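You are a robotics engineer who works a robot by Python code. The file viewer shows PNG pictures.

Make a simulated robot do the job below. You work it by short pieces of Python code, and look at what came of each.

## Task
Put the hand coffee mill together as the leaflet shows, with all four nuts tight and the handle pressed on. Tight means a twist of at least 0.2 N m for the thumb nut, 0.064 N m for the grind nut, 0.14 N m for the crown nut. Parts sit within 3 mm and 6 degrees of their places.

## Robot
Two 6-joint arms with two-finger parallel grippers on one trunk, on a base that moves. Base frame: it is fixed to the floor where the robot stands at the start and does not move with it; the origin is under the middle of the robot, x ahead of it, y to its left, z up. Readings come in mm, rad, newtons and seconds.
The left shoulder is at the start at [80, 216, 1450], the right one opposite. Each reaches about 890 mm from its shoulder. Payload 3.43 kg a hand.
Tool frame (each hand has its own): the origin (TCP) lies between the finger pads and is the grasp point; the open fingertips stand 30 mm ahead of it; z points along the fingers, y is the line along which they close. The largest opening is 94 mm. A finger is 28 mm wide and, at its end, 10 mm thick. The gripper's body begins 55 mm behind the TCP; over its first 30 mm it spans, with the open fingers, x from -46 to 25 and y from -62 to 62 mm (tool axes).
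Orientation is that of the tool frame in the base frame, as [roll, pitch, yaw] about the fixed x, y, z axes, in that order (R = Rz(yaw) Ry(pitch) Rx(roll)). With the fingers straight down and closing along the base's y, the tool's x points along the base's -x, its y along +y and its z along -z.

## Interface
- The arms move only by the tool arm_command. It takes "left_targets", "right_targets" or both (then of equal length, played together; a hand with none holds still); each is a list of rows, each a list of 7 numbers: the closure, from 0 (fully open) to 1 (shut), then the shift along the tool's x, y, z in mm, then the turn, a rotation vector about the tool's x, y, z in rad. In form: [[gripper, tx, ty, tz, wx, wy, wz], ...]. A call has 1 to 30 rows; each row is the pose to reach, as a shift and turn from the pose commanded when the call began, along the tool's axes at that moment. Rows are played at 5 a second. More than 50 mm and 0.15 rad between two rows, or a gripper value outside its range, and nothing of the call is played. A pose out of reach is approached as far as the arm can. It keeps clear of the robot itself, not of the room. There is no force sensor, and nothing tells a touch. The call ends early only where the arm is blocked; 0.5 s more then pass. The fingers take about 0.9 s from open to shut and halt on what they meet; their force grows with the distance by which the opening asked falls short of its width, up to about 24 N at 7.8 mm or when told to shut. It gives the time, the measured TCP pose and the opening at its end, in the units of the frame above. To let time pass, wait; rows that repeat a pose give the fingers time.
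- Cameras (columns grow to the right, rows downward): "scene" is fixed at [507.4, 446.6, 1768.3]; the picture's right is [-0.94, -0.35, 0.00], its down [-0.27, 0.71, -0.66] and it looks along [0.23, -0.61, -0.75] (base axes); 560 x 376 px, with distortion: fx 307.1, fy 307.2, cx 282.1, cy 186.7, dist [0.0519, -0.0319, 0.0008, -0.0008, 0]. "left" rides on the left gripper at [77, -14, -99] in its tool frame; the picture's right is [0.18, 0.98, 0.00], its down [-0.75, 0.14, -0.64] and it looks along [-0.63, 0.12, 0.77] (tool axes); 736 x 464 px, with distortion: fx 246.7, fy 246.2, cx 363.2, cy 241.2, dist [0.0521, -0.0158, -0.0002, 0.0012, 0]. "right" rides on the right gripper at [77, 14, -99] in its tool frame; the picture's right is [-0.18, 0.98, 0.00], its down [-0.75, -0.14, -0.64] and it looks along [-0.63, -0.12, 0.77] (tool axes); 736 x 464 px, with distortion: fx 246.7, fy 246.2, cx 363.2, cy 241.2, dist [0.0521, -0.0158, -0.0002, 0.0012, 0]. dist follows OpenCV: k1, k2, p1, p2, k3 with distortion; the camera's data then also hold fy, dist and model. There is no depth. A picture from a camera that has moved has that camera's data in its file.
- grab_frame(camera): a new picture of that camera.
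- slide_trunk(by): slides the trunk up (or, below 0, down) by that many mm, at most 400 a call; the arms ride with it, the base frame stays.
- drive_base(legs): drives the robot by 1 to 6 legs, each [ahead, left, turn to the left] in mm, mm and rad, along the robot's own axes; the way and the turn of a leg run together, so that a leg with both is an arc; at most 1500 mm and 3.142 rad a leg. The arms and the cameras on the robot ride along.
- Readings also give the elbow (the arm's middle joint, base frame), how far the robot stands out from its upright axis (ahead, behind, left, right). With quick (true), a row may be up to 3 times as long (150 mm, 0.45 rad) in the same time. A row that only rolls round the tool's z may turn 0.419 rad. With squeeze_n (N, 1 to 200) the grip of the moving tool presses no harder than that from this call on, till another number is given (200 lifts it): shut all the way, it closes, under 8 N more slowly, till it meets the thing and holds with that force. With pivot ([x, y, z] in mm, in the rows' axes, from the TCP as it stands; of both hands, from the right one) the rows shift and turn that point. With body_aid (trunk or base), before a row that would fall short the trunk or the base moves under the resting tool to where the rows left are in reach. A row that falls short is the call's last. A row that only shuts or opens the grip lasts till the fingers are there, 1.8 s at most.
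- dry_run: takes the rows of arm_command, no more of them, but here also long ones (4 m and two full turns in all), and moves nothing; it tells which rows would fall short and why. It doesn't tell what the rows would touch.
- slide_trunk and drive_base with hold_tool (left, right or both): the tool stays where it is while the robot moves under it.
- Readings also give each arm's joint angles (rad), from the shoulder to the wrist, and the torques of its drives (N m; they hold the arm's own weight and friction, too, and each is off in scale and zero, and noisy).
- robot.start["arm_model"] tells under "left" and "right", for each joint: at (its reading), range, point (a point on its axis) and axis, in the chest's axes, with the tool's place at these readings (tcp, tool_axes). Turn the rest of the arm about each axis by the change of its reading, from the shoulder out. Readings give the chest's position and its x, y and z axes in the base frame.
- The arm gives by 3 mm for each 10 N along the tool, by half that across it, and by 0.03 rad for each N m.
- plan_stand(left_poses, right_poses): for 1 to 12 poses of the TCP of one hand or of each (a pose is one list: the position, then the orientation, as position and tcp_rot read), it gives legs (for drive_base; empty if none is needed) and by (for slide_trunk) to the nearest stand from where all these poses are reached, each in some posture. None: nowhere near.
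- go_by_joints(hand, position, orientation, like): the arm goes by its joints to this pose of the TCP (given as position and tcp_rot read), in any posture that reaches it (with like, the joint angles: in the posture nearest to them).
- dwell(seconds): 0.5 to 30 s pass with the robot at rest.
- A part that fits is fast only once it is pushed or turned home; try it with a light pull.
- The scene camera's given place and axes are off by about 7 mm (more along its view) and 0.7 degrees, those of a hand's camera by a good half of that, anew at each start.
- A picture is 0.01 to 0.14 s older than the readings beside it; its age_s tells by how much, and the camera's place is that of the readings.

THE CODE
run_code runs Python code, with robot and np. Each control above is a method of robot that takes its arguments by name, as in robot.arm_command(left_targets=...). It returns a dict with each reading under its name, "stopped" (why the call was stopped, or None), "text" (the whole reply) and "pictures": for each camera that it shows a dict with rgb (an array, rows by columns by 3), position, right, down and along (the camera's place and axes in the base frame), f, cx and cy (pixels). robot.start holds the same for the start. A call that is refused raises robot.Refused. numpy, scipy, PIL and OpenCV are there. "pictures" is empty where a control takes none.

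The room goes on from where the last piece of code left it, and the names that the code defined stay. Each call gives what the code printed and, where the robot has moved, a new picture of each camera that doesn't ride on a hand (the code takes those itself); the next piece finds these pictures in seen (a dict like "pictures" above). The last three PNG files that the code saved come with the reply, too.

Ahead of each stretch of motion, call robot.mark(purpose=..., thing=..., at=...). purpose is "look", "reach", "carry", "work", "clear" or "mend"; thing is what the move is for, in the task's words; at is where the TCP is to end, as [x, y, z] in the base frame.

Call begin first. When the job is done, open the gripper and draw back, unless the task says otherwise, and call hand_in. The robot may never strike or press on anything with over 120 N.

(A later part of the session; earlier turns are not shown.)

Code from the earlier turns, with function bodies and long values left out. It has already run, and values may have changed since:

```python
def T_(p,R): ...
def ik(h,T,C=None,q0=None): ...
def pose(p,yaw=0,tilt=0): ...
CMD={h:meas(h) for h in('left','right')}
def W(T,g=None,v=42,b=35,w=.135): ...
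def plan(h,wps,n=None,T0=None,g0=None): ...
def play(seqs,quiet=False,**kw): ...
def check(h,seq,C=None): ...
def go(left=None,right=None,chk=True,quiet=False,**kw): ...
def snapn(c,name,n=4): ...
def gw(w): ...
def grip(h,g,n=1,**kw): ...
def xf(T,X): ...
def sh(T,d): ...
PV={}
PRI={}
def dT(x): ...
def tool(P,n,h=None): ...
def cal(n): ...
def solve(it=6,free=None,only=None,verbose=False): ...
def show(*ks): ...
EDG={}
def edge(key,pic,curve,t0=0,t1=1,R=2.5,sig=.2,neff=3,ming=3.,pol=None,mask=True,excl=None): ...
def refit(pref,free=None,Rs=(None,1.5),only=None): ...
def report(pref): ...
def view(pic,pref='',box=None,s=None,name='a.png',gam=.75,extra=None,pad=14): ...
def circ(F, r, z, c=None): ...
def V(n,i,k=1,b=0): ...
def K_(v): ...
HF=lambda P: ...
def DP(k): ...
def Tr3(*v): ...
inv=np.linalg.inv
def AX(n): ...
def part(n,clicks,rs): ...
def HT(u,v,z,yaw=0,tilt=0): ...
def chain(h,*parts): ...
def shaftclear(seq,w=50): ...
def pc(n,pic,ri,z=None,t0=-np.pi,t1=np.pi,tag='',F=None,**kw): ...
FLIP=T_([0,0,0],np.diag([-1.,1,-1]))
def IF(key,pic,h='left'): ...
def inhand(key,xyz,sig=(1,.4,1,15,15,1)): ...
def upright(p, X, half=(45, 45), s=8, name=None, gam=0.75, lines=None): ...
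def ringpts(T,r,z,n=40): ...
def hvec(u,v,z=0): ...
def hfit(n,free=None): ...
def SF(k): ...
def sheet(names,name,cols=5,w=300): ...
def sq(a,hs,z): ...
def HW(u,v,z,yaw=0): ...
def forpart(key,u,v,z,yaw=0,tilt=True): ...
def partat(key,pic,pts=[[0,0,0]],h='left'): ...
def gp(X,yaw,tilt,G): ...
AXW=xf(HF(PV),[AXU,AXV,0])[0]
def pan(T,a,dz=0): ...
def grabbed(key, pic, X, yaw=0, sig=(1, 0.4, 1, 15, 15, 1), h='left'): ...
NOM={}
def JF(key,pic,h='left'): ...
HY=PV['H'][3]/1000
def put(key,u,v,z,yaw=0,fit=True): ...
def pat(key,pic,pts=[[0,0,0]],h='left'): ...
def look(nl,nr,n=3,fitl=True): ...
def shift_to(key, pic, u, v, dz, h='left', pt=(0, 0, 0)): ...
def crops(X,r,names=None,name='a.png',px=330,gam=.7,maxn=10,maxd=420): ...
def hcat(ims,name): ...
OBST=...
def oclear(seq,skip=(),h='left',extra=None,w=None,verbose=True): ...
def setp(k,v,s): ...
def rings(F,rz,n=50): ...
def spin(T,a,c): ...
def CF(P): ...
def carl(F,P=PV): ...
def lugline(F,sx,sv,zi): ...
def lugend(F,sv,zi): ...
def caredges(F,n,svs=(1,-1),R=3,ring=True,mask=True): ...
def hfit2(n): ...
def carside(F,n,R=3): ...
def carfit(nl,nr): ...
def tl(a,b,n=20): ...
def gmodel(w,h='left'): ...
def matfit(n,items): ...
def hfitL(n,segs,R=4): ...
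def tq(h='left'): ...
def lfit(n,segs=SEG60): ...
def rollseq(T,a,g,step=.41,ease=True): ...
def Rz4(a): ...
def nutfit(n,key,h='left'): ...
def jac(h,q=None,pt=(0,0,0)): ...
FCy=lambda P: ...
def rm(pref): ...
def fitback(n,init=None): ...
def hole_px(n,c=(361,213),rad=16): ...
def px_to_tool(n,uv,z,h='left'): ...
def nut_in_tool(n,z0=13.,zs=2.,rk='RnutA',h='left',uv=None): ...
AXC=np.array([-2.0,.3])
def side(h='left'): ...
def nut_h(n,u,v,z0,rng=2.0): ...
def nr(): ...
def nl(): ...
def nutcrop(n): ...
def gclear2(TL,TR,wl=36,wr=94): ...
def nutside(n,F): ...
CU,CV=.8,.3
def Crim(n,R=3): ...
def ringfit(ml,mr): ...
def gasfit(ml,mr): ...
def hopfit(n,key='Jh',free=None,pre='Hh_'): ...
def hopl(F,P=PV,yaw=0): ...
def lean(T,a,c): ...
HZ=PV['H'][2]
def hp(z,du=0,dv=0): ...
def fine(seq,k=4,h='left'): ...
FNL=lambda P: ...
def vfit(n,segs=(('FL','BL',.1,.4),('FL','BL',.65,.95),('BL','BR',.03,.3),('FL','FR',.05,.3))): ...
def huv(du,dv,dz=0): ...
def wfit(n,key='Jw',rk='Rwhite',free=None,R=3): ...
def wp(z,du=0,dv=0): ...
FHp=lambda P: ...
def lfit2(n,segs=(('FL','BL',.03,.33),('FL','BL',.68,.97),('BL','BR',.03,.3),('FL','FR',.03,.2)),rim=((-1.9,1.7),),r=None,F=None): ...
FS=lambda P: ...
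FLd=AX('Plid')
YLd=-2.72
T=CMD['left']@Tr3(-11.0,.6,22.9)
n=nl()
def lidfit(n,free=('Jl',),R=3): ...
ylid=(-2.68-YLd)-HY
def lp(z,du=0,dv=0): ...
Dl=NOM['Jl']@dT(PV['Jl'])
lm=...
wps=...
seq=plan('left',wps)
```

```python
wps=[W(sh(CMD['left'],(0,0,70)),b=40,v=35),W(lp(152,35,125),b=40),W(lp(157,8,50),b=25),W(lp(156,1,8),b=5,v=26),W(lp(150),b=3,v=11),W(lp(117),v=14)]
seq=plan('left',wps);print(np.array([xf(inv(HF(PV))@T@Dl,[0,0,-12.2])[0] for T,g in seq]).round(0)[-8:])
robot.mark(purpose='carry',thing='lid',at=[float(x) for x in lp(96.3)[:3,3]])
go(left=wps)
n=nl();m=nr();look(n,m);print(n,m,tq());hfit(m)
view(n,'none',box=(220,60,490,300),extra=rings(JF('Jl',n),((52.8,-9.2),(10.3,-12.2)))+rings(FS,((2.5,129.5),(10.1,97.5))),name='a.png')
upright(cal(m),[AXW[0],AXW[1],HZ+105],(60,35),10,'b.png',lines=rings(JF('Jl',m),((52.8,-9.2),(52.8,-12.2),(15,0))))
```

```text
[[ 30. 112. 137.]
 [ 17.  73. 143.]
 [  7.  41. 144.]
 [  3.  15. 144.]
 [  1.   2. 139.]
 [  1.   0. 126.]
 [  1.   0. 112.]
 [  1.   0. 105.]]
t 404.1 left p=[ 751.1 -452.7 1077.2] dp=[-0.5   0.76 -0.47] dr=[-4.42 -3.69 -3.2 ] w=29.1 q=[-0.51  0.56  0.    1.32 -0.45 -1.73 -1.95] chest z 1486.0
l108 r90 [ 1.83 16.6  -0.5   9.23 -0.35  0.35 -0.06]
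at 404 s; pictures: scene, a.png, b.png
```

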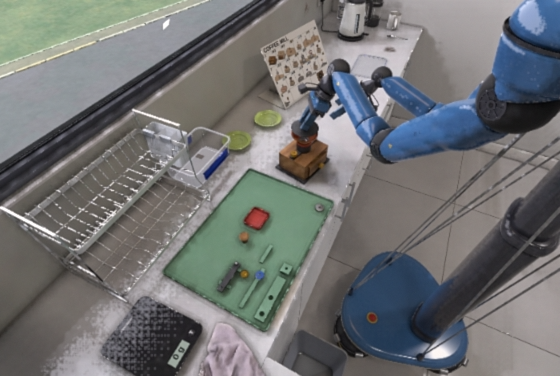

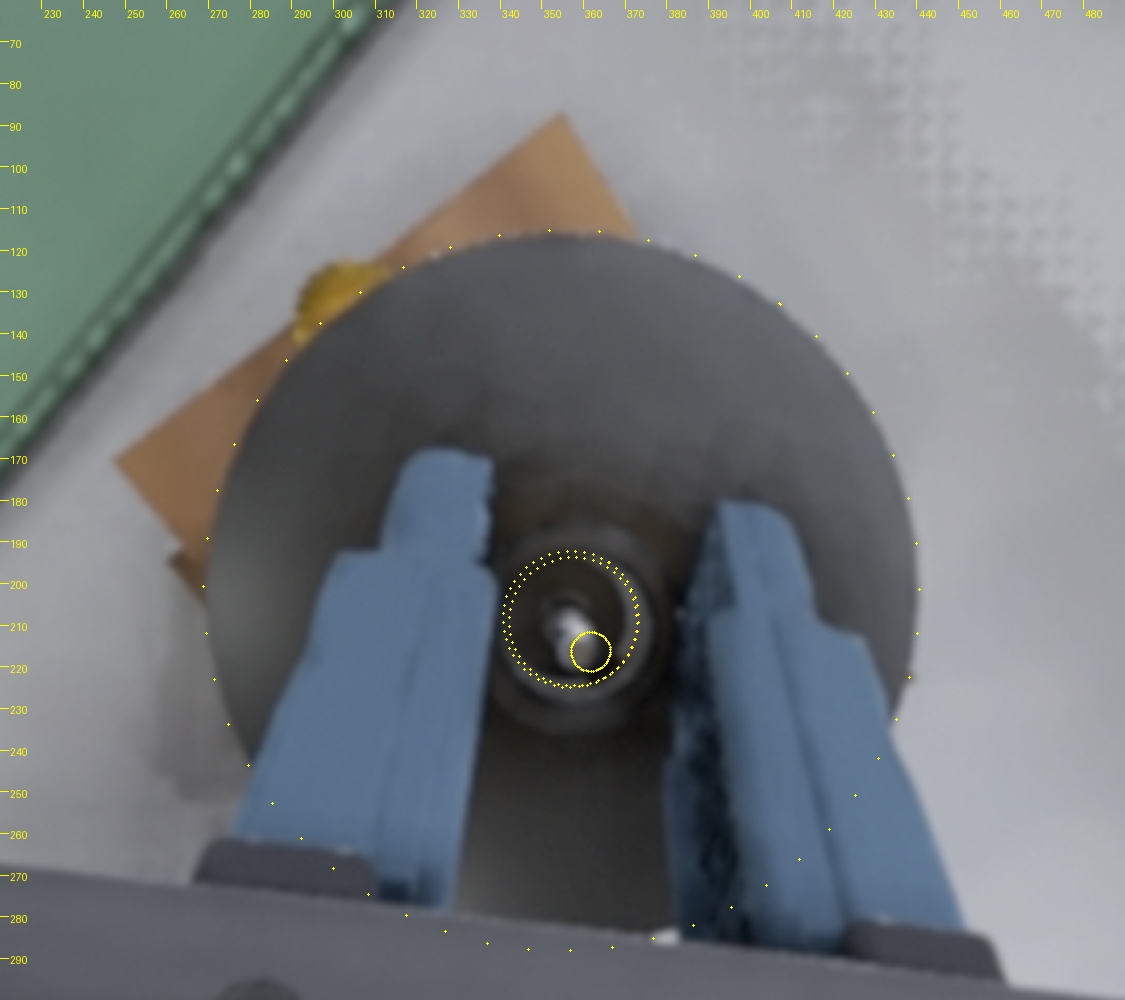

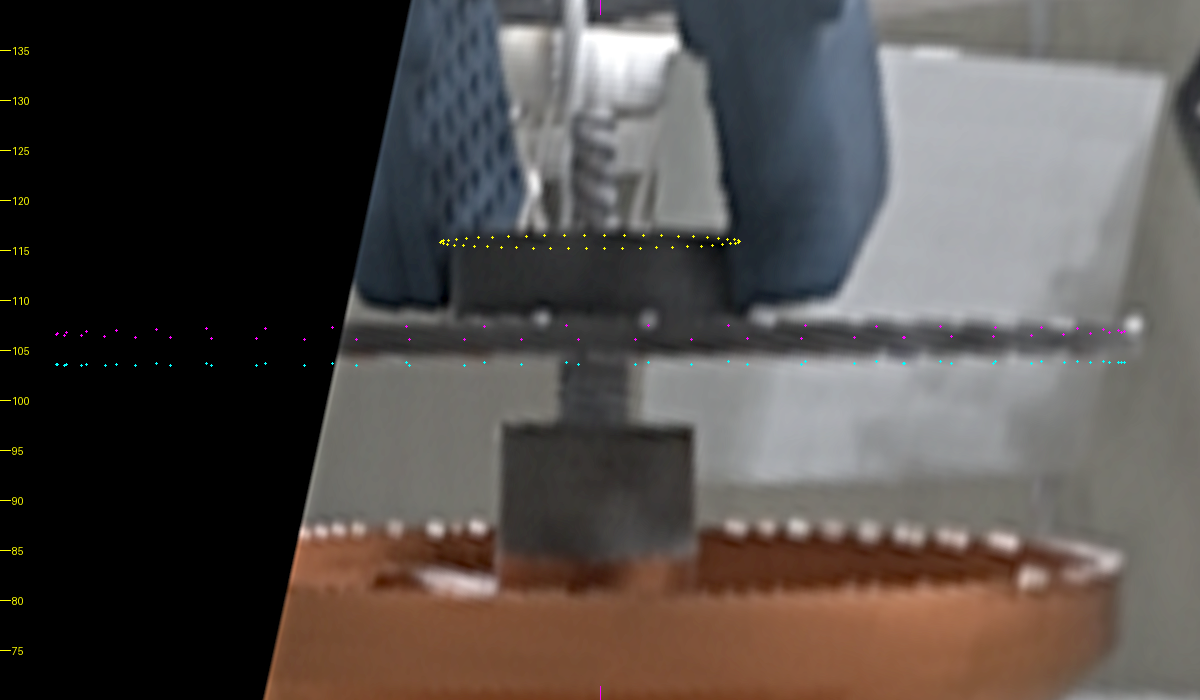

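```python
n='l108'
lfit2(n,segs=(('FL','BL',.03,.33),('FL','BL',.68,.97),('BL','BR',.03,.17),('FL','FR',.03,.17)),rim=())
F=JF('Jl',n)
edge(f'Jl_{n}_p',n,circ(F,V('Qlid',0),V('Qlid',1)),-1.9,-.5,R=2.5,neff=5,mask=False);edge(f'Jl_{n}_r',n,circ(F,V('Qlid',0),V('Qlid',1)),-.3,1.5,R=2.5,neff=5,mask=False)
solve(free=['Jl'],only=lambda k:k.startswith('Jl_l108'));show('Jl');report('Jl_l108')
pat('Jl',n,[[0,0,0],[0,0,-12.2]])
view(n,'none',box=(325,175,395,245),extra=rings(JF('Jl',n),((10.3,0),(10.3,-12.2)),30)+rings(FS,((2.5,129.5),),14),name='a.png',gam=.55)
upright(cal('r90'),[AXW[0],AXW[1],HZ+105],(60,35),10,'b.png',lines=rings(JF('Jl','r90'),((52.8,-9.2),(52.8,-12.2),(15,0)))+rings(FS,((10.1,97.5),)))
```

```text
He_l108_0:26 +0.04/0.10 | He_l108_1:27 +0.01/0.09 | He_l108_2:17 -0.17/0.27 | He_l108_3:16 +0.13/0.26
d_l108l [ 0.12  1.33 -1.21 -0.79 -0.   -0.53] +- [0.25 0.24 0.3  1.36 1.38 1.13]
Jl [ 0.08  1.6  -0.99  0.15 -0.04 -0.  ] +- [0.1  0.1  0.22 2.98 2.98 1.  ]
Jl_l108_p:50 +0.02/0.16 | Jl_l108_r:50 +0.03/0.34
Jl l108 [[1.27, 0.11, 116.36], [1.31, 0.07, 104.16]] tilt [-4.  3.] yaw 0.364
at 404 s; pictures: a.png, b.png
```

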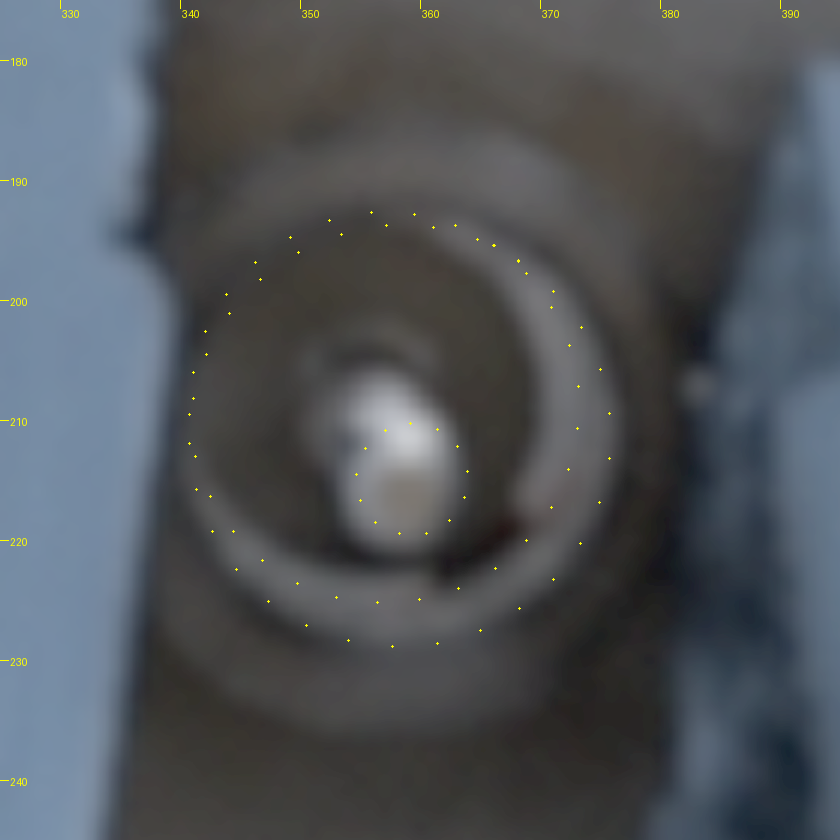

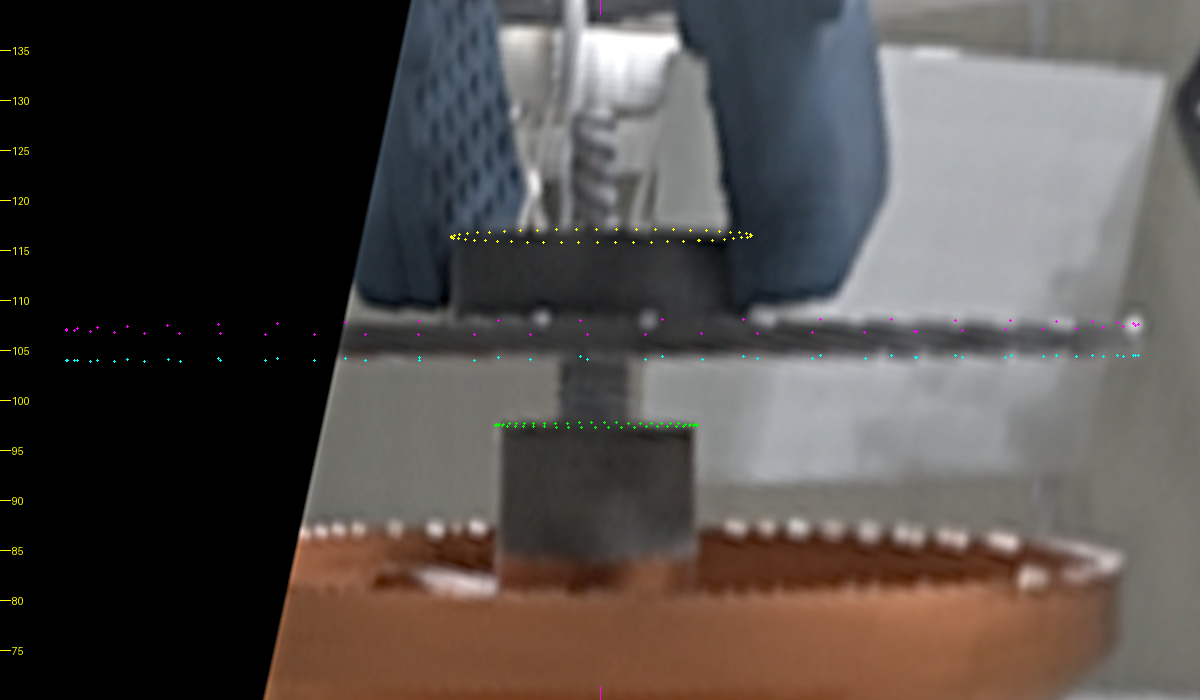

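```python
T1=shift_to('Jl','l108',.5,.1,-2.5,pt=(0,0,-12.2))
go(left=[W(T1,b=1,v=3),W(sh(T1,(0,0,-9.)),v=2.6)])
n=nl();m=nr();look(n,m);print(n,m,tq());hfit(m)
upright(cal(m),[AXW[0],AXW[1],HZ+100],(60,35),10,'b.png')
```

```text
t 405.6 left p=[ 750.  -451.8 1064.3] dp=[-0.84  1.38 -1.87] dr=[-4.42 -3.69 -3.2 ] w=29.1 q=[-0.51  0.55  0.    1.3  -0.45 -1.7  -1.93] chest z 1486.0
l109 r91 [ 2.28 16.23 -0.1   9.07 -0.28  0.44 -0.13]
at 406 s; pictures: scene, b.png
```

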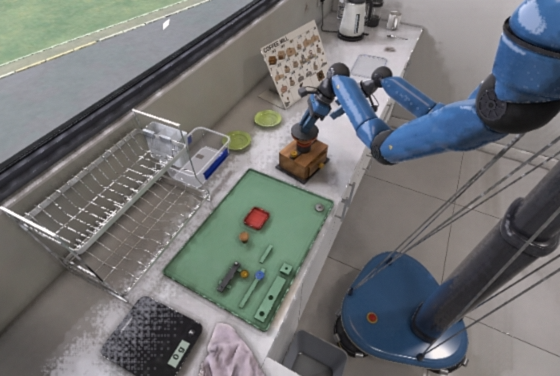

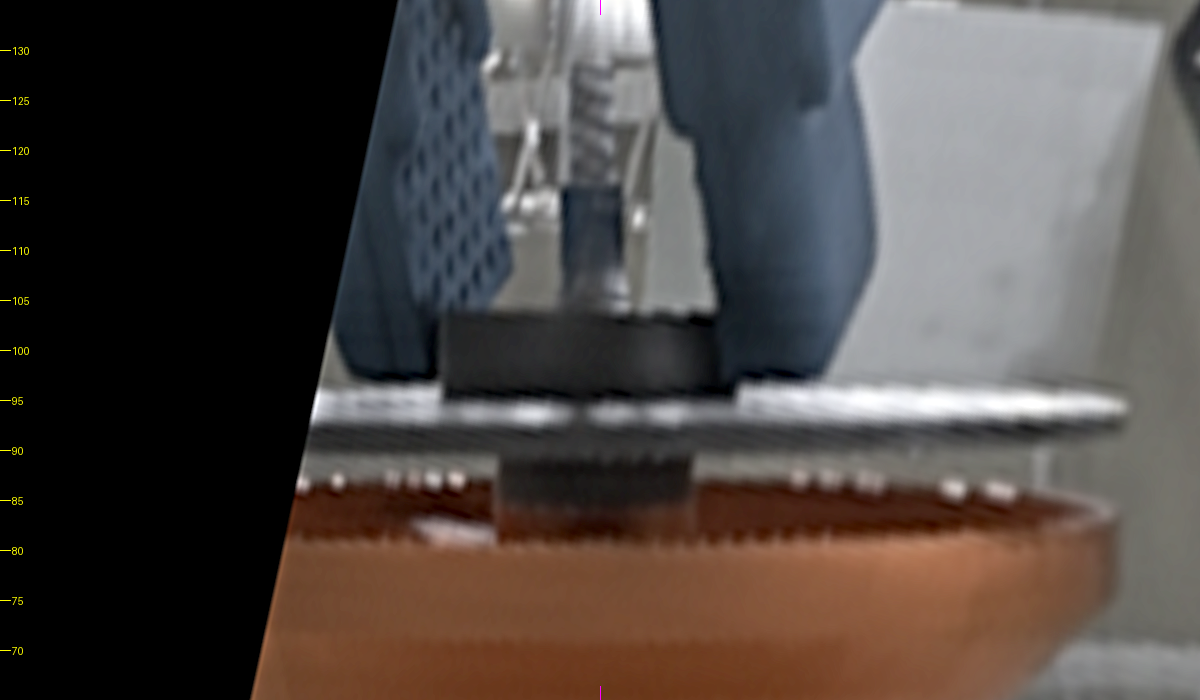

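```python
go(left=[W(sh(CMD['left'],huv(.4,-.4,-8.6)),v=3)])
n=nl();m=nr();look(n,m);print(n,m,tq());hfit(m)
upright(cal(m),[AXW[0],AXW[1],HZ+100],(60,35),10,'b.png')
crops((623.9,-244.9,858),22,px=300,name='a.png')
print(PV['Pgrind'],PV['Rgrind']); print(AXC)
```

```text
t 406.6 left p=[ 750.3 -454.  1057. ] dp=[-0.79 -0.32 -0.57] dr=[-3.26 -2.   -0.29] w=29.1 q=[-0.51  0.55  0.    1.27 -0.45 -1.68 -1.92] chest z 1486.0
l110 r92 [ 1.79 16.09 -0.35  7.47 -0.29  0.5  -0.04]
[ 623.86 -244.89  862.45] [15.5   4.48]
[-2.   0.3]
at 407 s; pictures: scene, b.png, a.png
```

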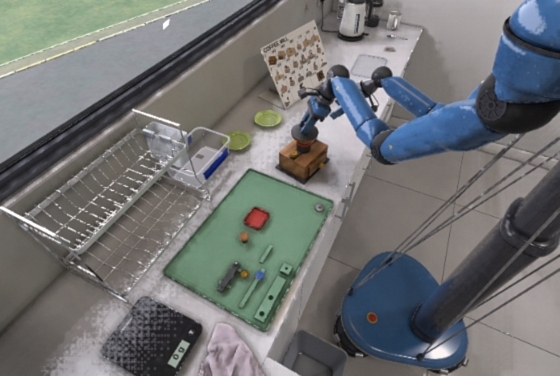

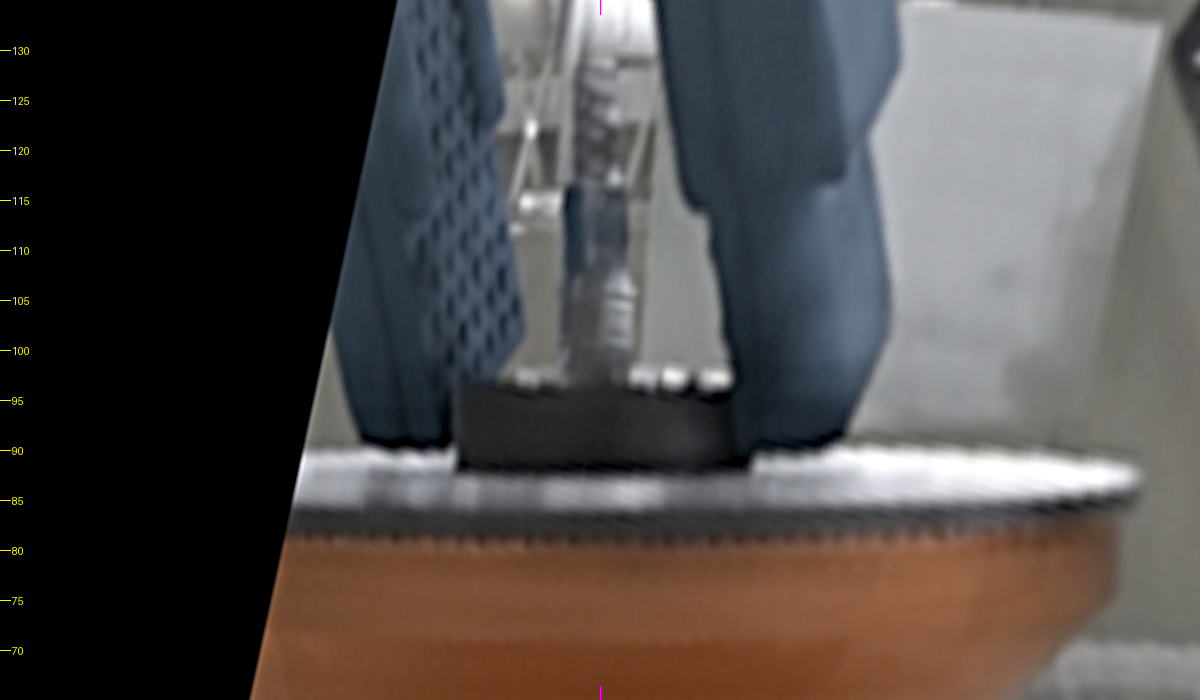

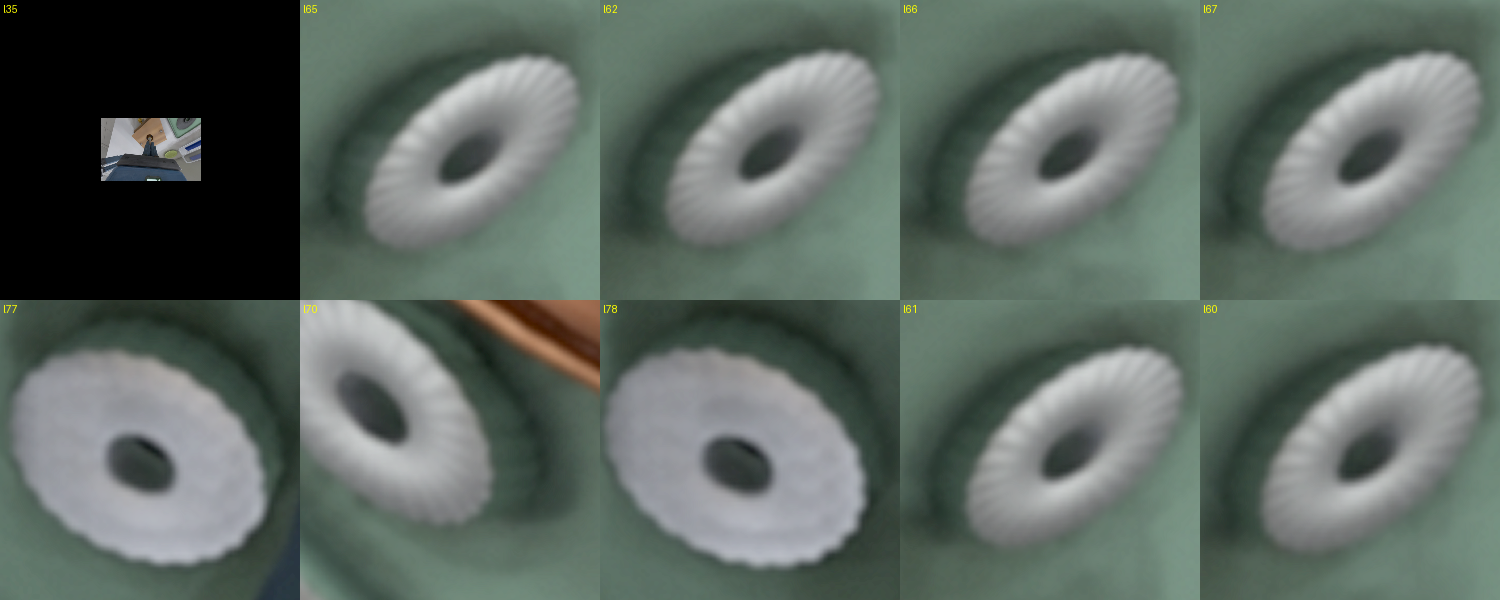

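```python
OBST['mhop']=(AXW[0],AXW[1],53,HZ+87);OBST['mbush']=(AXW[0],AXW[1],15,HZ+97.5)
GG=(-2,.3,24);YG=-.14
Tp=gp(PV['Pgrind'],YG,0,GG);print(ik('left',Tp))
T1=sh(CMD['left'],(0,0,54))
wps=[W(T1,g=gw(46),b=12,v=28),W(pose((715,-385,1110),-2.1,-.3),b=35),W(pose((640,-270,990),-.9,-.08),b=45),W(sh(Tp,(0,0,28)),v=30)]
seq=chain('left',(gw(44),1),wps)
c=oclear(fine(seq)[10:]);print(check('left',seq),len(seq))
if c>5 and check('left',seq)[0]<1:
    robot.mark(purpose='clear',thing='lid',at=[float(x) for x in T1[:3,3]])
    grip('left',gw(44))
    robot.mark(purpose='reach',thing='grind nut',at=[float(x) for x in Tp[:3,3]])
    go(left=wps)
    n=nl();m=nr();look(n,m);print(n,m);hfit(m)
    upright(cal(m),[AXW[0],AXW[1],HZ+100],(60,35),10,'b.png')
    view(n,'none',box=(240,60,500,300),extra=rings(AX('Pgrind'),((15.5,0),(4.5,0),(15.5,-10))),name='a.png')
```

```text
(array([-0.12, -0.02,  0.  ,  1.61,  0.  , -1.59,  0.32]), np.float64(1.9316040473988856e-12))
82 rows {'shaft': (13.8, 10), 'grind': (23.2, 81)}
(np.float64(26.014664852660403), 9, array([-0.12, -0.03,  0.  ,  1.7 ,  0.  , -1.68,  0.32])) 23
at 407 s; pictures: none, as the robot has not moved
```

```python
wps=[W(T1,g=gw(46),b=12,v=28),W(pose((745,-385,1108),-2.55,-.42),b=30),W(pose((700,-315,1015),-2.0,-.25),b=40),W(pose((640,-262,965),-.8,-.04),b=35),W(sh(Tp,(0,0,28)),v=30)]
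seq=chain('left',(gw(44),1),wps)
c=oclear(fine(seq)[10:]);print(check('left',seq),len(seq));print([round(float(ik('left',T)[0][5]),2) for T,g in seq])
if c>5 and check('left',seq)[0]<1:
    robot.mark(purpose='clear',thing='lid',at=[float(x) for x in T1[:3,3]])
    grip('left',gw(44))
    robot.mark(purpose='reach',thing='grind nut',at=[float(x) for x in Tp[:3,3]])
    go(left=wps)
    n=nl();m=nr();look(n,m);print(n,m);hfit(m)
    upright(cal(m),[AXW[0],AXW[1],HZ+100],(60,35),10,'b.png')
    view(n,'none',box=(240,60,500,300),extra=rings(AX('Pgrind'),((15.5,0),(4.5,0),(15.5,-10))),name='a.png')
```

```text
86 rows {'shaft': (9.2, 3), 'grind': (23.2, 85), 'mhop': (23.4, 16)}
(np.float64(7.2196704669192095e-12), 6, array([-0.12, -0.03,  0.  ,  1.7 ,  0.  , -1.68,  0.32])) 24
[-1.68, -1.71, -1.78, -1.86, -1.91, -1.93, -1.94, -1.94, -1.93, -1.94, -1.94, -1.93, -1.93, -1.93, -1.92, -1.91, -1.89, -1.86, -1.84, -1.8, -1.77, -1.73, -1.69, -1.68]
t 407.4 left p=[ 751.9 -454.3 1056.4] dp=[ 0.81 -0.62 -1.17] dr=[-2.91 -0.71 -2.84] w=44.0 q=[-0.51  0.55  0.    1.27 -0.45 -1.68 -1.92] chest z 1486.0
t 412.6 left p=[ 622.6 -245.2  912.5] dp=[ 0.76 -0.29 -1.95] dr=[-2.71 -0.62 -4.59] w=45.9 q=[-0.12 -0.03  0.    1.7   0.   -1.67  0.32] chest z 1486.0
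l111 r93
at 413 s; pictures: scene, b.png, a.png
```

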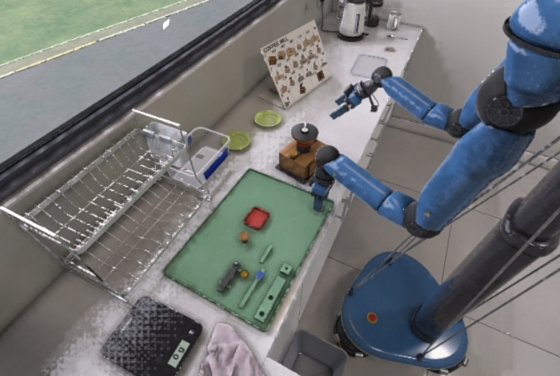

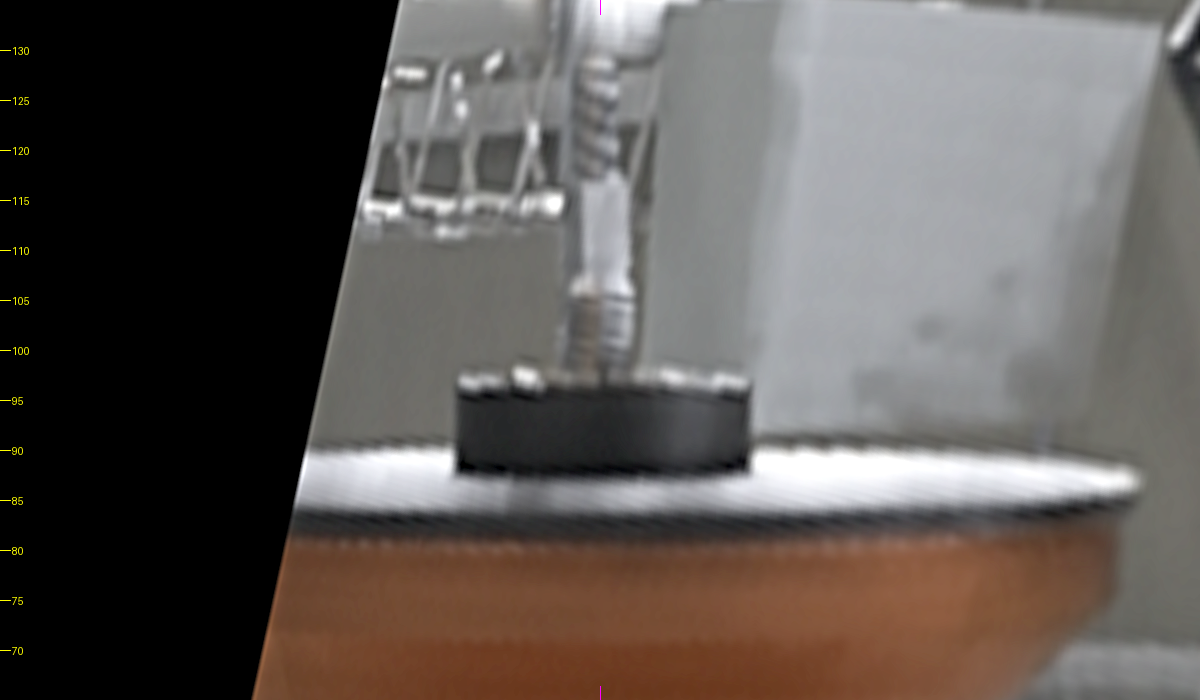

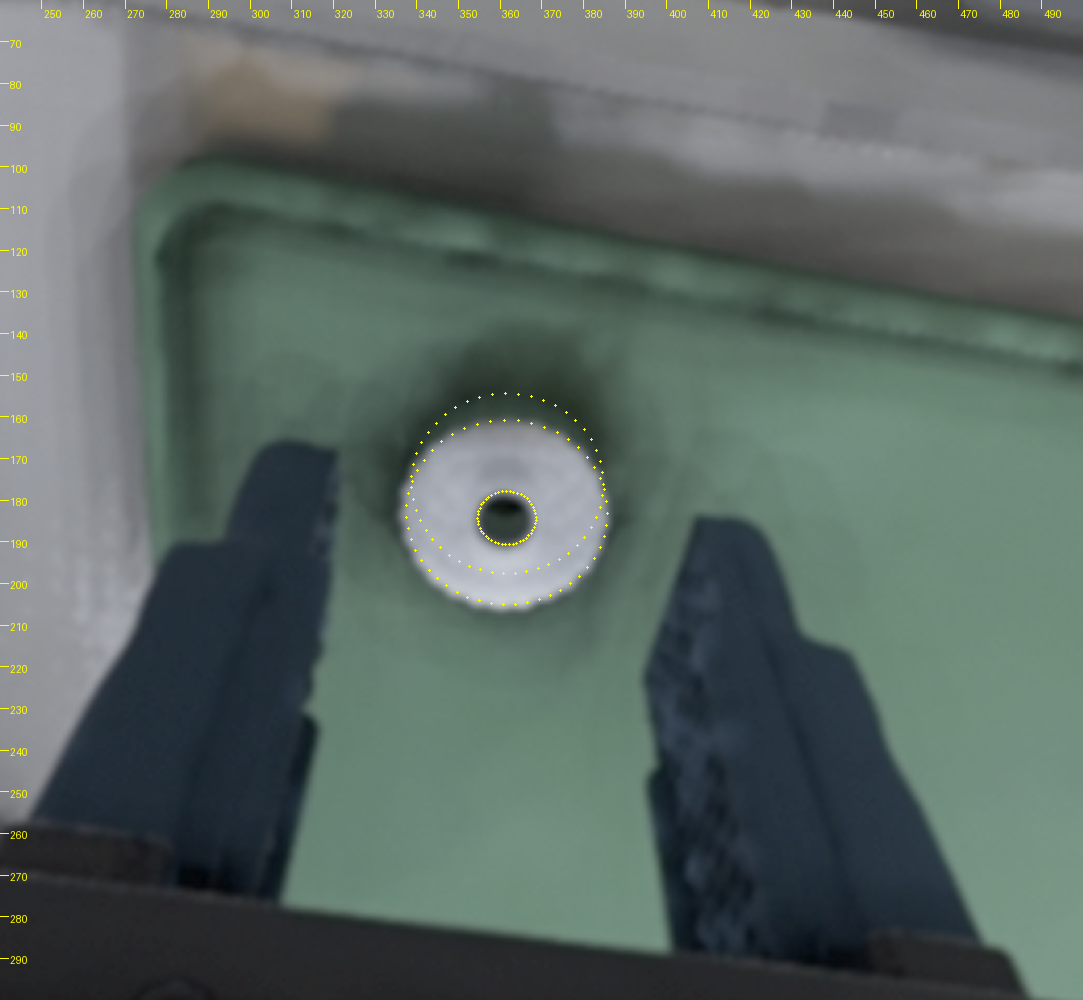

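```python
n='l111'
print([k for k in EDG if k.startswith('C_grind')])
pc('grind',n,0,R=3,mask=False,neff=8);pc('grind',n,1,R=2.5,mask=False)
setp('Pgrind',PV['Pgrind'],[2,2,2])
refit('C_grind_l111',free=['Pgrind','Rgrind','d_l111l'],Rs=(None,2,1.5),only=lambda k:k.startswith('C_grind'));show('Pgrind','Rgrind','d_l111l');report('C_grind')
print(xf(inv(tool(PV,n)),PV['Pgrind']))
view(n,'C_grind',extra=rings(AX('Pgrind'),((15.7,-10),(4.5,-10))),name='a.png')
```

```text
['C_grind_l60_0', 'C_grind_l60_1', 'C_grind_l56_0', 'C_grind_l56_1', 'C_grind_l53_0', 'C_grind_l53_1', 'C_grind_l55_0', 'C_grind_l55_1', 'C_grind_l76_0', 'C_grind_l76_1', 'C_grind_l77_0', 'C_grind_l77_1']
Pgrind [ 623.87 -244.88  862.22] +- [0.03 0.03 0.05]
Rgrind [15.69  4.33] +- [0.04 0.03]
d_l111l [ 0.07  0.44  0.95 -0.14  0.19 -0.01] +- [0.21 0.1  0.39 1.48 1.48 1.5 ]
C_grind_l60_0:39 +0.17/0.22 | C_grind_l60_1:13 -0.19/0.33 | C_grind_l56_0:46 -0.17/0.34 | C_grind_l56_1:12 -0.07/0.18 | C_grind_l53_0:36 +0.17/0.35 | C_grind_l53_1:11 -0.02/0.20 | C_grind_l55_0:43 -0.06/0.48 | C_grind_l55_1:12 +0.30/0.34 | C_grind_l76_0:35 +0.06/0.23 | C_grind_l76_1:27 +0.10/0.17 | C_grind_l77_0:36 -0.05/0.30 | C_grind_l77_1:32 +0.01/0.16 | C_grind_l111_0:50 -0.14/0.19 | C_grind_l111_1:26 +0.08/0.12
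[[-2.15  0.16 48.63]]
at 413 s; pictures: a.png
```

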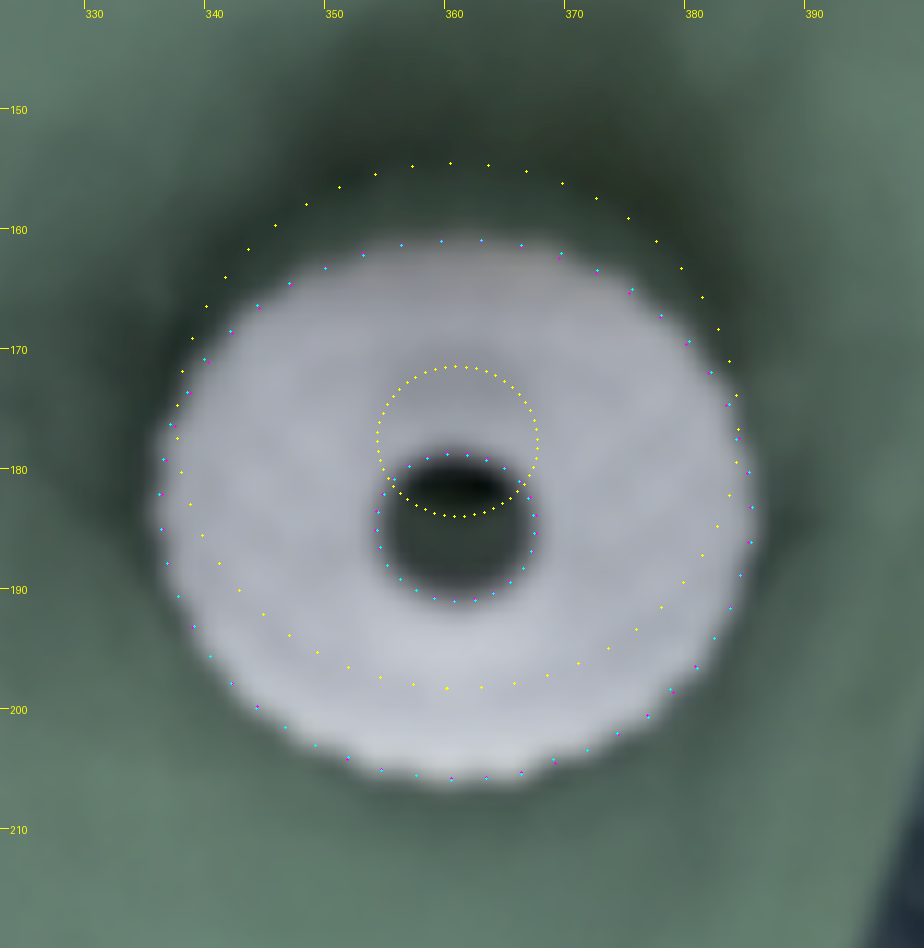

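```python
T=CMD['left']@Tr3(-.15,-.14,24.3)
go(left=[W(T,g=gw(40),v=11)])
n=nl();snapn('left',n,4);tool(PV,n);print(n,tq())
def gnut(n,z0=24.,zs=1.,rk='Rgrind',uv=None):
    X=px_to_tool(n,hole_px(n,c=(360,205),rad=20) if uv is None else uv,z0)
    key='Nt_'+n;setp(key,X,[3,3,zs]);F=lambda P:tool(P,n)@T_(P[key],np.eye(3))@FLIP
    for R in (2.5,1.5):
        edge(f'Nt_{n}_h',n,circ(F,V(rk,1),K_(0)),-np.pi,np.pi,R=R,mask=False,neff=6,ming=1.);edge(f'Nt_{n}_o',n,circ(F,V(rk,0),K_(0)),2.2,4.1,R=R,mask=False,neff=5,ming=1.5);edge(f'Nt_{n}_n',n,circ(F,V(rk,0),K_(0)),-1.2,1.2,R=R,mask=False,neff=5,ming=1.5)
        solve(free=[key],only=lambda k:k.startswith(key))
    return PV[key].copy()
print(gnut(n,zs=2),xf(inv(tool(PV,n)),PV['Pgrind']))
view(n,'Nt_',name='a.png',pad=25)
```

```text
t 414.3 left p=[ 623.9 -244.5  889.2] dp=[ 1.93  0.57 -0.95] dr=[-1.44  1.22 -3.59] w=44.1 q=[-0.12 -0.02  0.    1.62  0.   -1.59  0.32] chest z 1486.0
l112 [ 1.38  7.2  -0.45  8.16  0.18  0.08 -0.09]
[-0.83  0.43 24.28] [[-1.23  0.03 25.66]]
at 414 s; pictures: scene, a.png
```

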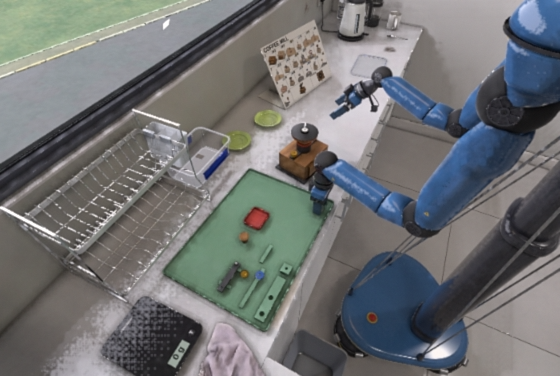

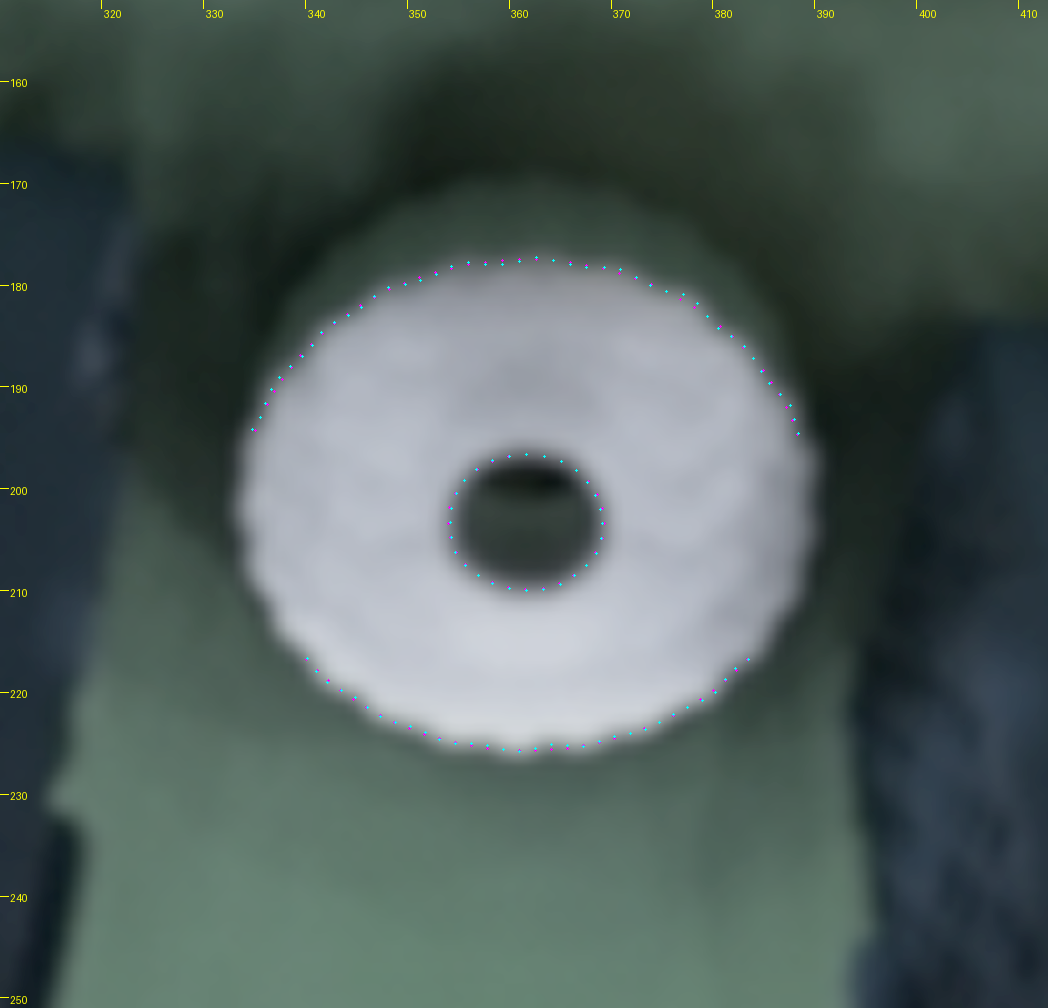

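```python
T=CMD['left']@Tr3(1.0,0,.4)
play({'left':[(T,gw(37)),(T,gw(34))]},quiet=True)
grip('left',1.)
n=nl();snapn('left',n,4);tool(PV,n);print(n,tq())
Xg=gnut(n,zs=1.5);print(Xg)
view(n,'Nt_',name='a.png',pad=25)
```

```text
t 415.3 left p=[ 622.8 -244.6  888.6] dp=[ 1.82  0.33 -1.15] dr=[-1.44  1.21 -1.59] w=31.3 q=[-0.12 -0.02  0.    1.62  0.   -1.59  0.32] chest z 1486.0
l113 [ 1.44  7.72 -0.23  8.55  0.11  0.05 -0.08]
[-1.98 -0.27 24.06]
at 415 s; pictures: scene, a.png
```

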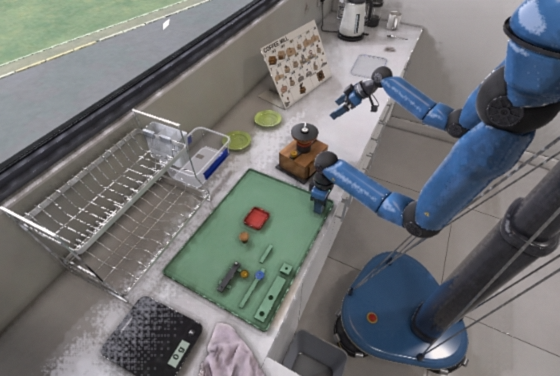

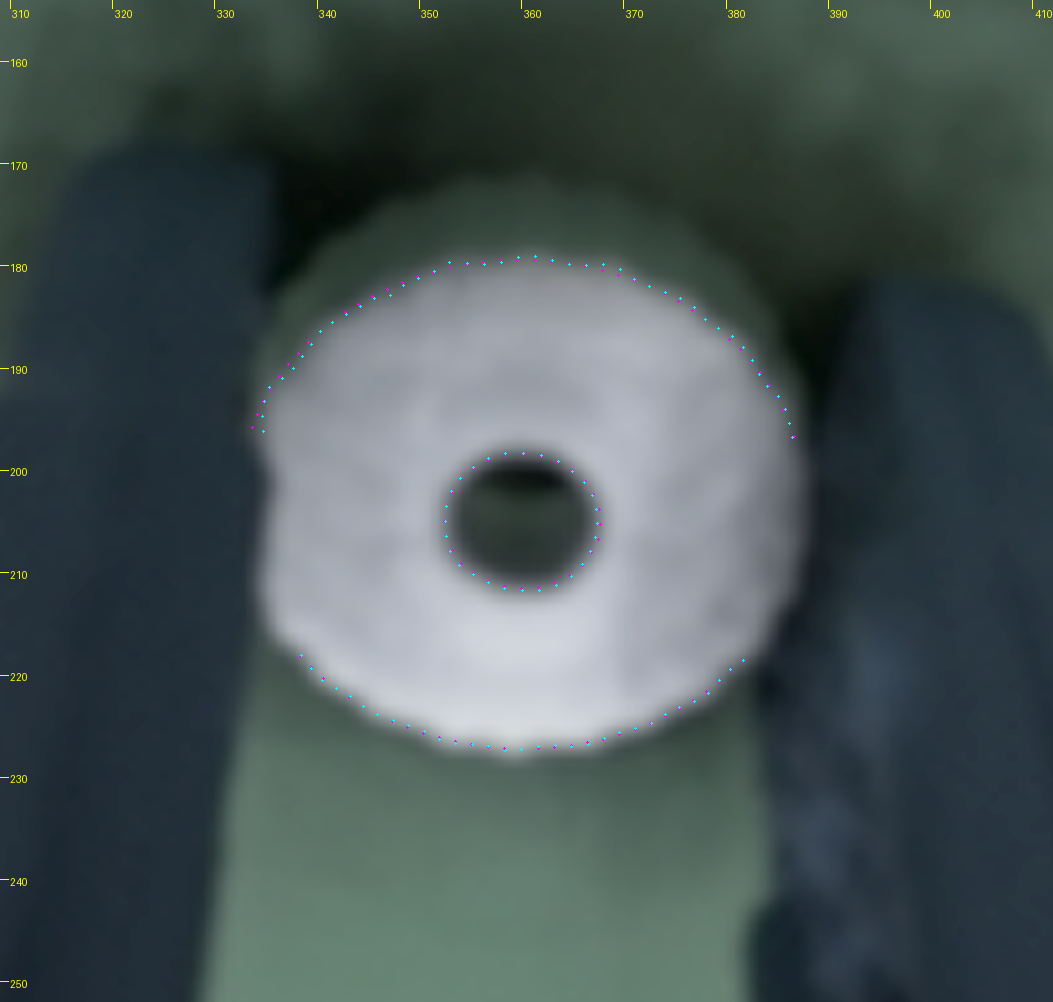

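```python
OBST.pop('grind',None)
def npose(z,yaw,du=0,dv=0,G=None): return gp(xf(HF(PV),[CU+du,CV+dv,z])[0],yaw,0,Xg if G is None else G)
gm=np.array([[Xg[0]+r*np.cos(t),Xg[1]+r*np.sin(t),Xg[2]+10] for t in np.linspace(0,6.28,40) for r in (16,10,4.4)])
YS=2.2
def leanp(T,a): return lean(T,a,xf(T,[0,0,30])[0])
wps=[W(sh(CMD['left'],(0,0,35)),b=20,v=30),W(leanp(pose((690,-290,1000),.75),.1),b=40),W(leanp(npose(147,1.65,-5,85),.16),b=30),W(npose(152,YS-.1,0,8),b=6,v=28),W(npose(145,YS),v=8)]
seq=plan('left',wps);c=oclear(fine(seq),extra=gm,w=31);print(check('left',seq),len(seq));print([round(float(ik('left',T)[0][5]),2) for T,g in seq])
print(min(gclear2(T,CMD['right']) for T,g in seq[-6:]+rollseq(seq[-1][0],5.7,1)))
```

```text
84 rows {'shaft': (5.5, 83)}
(np.float64(1.7124651115983932e-11), 14, array([-0.35,  0.71,  0.  ,  1.22,  0.  , -1.92,  2.88])) 21
[-1.64, -1.71, -1.74, -1.75, -1.77, -1.78, -1.79, -1.81, -1.83, -1.85, -1.86, -1.88, -1.89, -1.9, -1.91, -1.92, -1.94, -1.95, -1.95, -1.93, -1.92]
145.4967024865191
at 415 s; pictures: none, as the robot has not moved
```

```python
robot.mark(purpose='carry',thing='grind nut',at=[float(x) for x in npose(111,YS)[:3,3]])
go(left=wps)
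n=nl();m=nr();look(n,m);print(n,m,tq());hfit(m)
Xg2=gnut(n,zs=1.5,uv=np.array([360,205.]));print(Xg2)
FG=lambda pic:(lambda P:tool(P,pic,'left')@T_(Xg,np.eye(3))@FLIP)
view(n,'none',box=(220,0,500,300),extra=rings(FG(n),((15.7,0),(4.3,0),(4.3,-10)))+rings(FS,((2.5,129.5),(4,106),(15,96.5),(52.8,87))),name='a.png')
upright(cal(m),[AXW[0],AXW[1],HZ+125],(35,35),13,'b.png',lines=rings(FG(m),((16,0),(16,-10))))
```

```text
t 420.0 left p=[ 754.8 -454.1 1103. ] dp=[-2.19 -1.4  -0.96] dr=[-0.94  1.29 -1.41] w=31.3 q=[-0.35  0.7   0.    1.22  0.   -1.92  2.88] chest z 1486.0
l114 r94 [ 2.12 19.09 -0.34  8.56  0.29  0.04 -0.05]
[-2.61 -0.4  25.9 ]
at 420 s; pictures: scene, a.png, b.png
```

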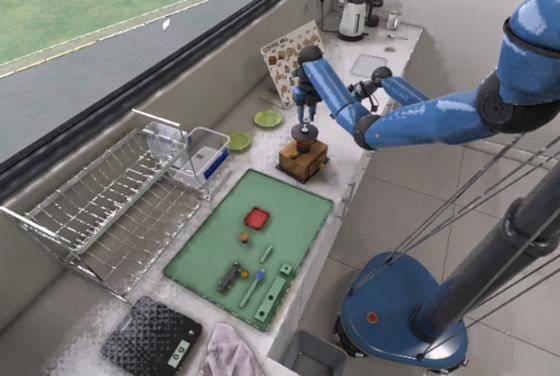

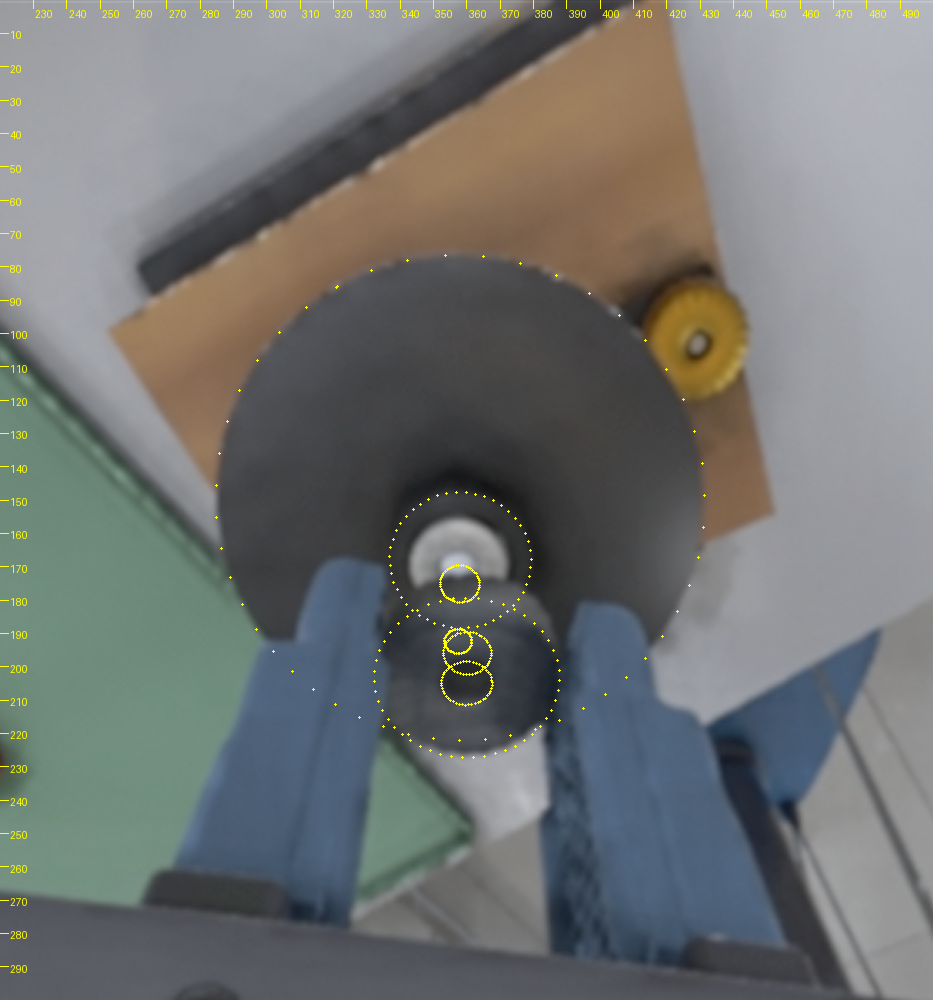

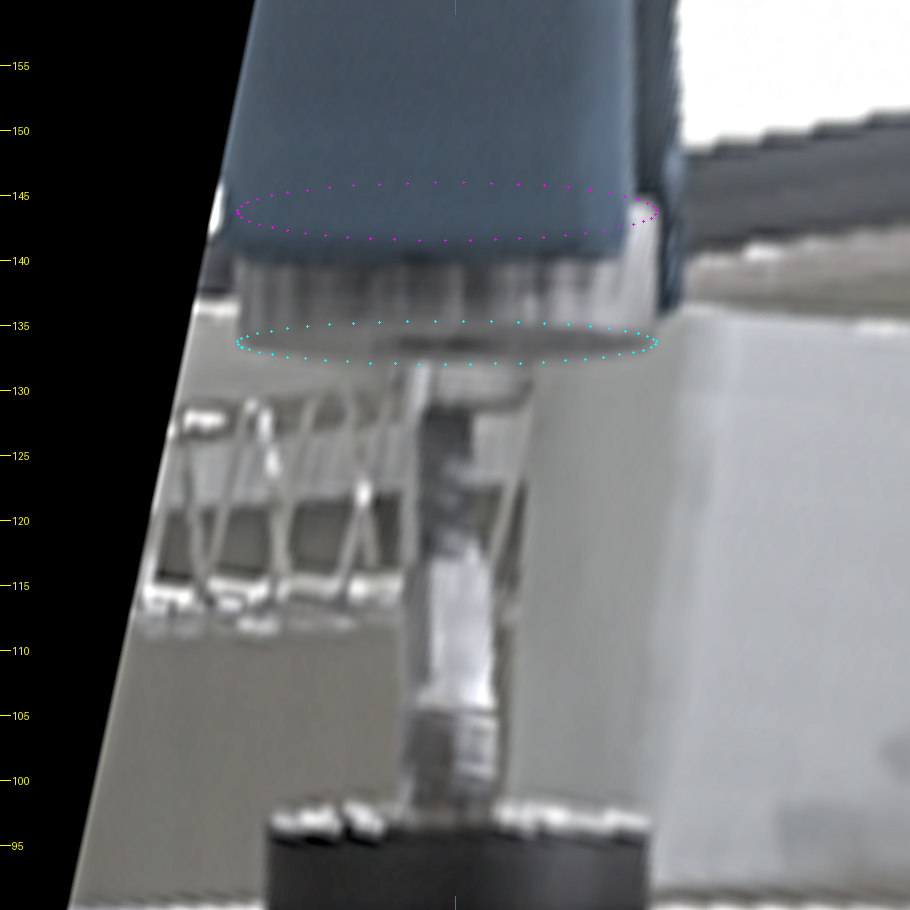

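```python
n='l114'
lfit2(n,segs=(('BL','BR',.03,.97),('FR','BR',.03,.3),('FR','BR',.62,.97),('FL','BL',.7,.97)),rim=())
setp('Bu',[CU,CV,97.5],[2,2,.05]);FBu=lambda P:HF(P)@T_(P['Bu'],np.eye(3))
setp('Li',[CU,CV,87.1],[2,2,.2]);FLi=lambda P:HF(P)@T_(P['Li'],np.eye(3))
edge('Bu_l114',n,circ(FBu,K_(10.1),K_(0)),-1.7,1.7,R=2.5,mask=False,neff=5)
edge('Li_l114',n,circ(FLi,V('Qlid',0),K_(0)),-2,2,R=2.5,mask=False,neff=6)
refit(('Bu_l114','Li_l114'),free=['Bu','Li'],Rs=(None,1.5));show('Bu','Li');report('Bu_');report('Li_')
def nat(n,G=None): 
    X=xf(inv(HF(PV))@tool(PV,n,'left'),[np.array(Xg if G is None else G)])[0];return X
print('nut top',nat(n))
view(n,'Bu_',box=(320,140,400,235),extra=rings(FG(n),((15.7,0),(4.3,0),(15.7,-10))),name='a.png',gam=.6)
```

```text
He_l114_0:47 +0.05/0.33 | He_l114_1:22 +0.01/0.08 | He_l114_2:45 +0.01/0.12 | He_l114_3:28 -0.00/0.11
d_l114l [ 0.07  0.86  0.01 -0.97  0.14  0.33] +- [0.24 0.25 0.23 1.35 1.37 0.98]
Bu [ 0.49 -0.01 97.5 ] +- [0.09 0.09 0.05]
Li [ 0.31 -0.36 86.91] +- [0.08 0.08 0.17]
Bu_l114:32 -0.05/0.15
Li_l114:49 +0.16/0.34
nut top [ -0.66  -1.85 143.37]
at 420 s; pictures: a.png
```

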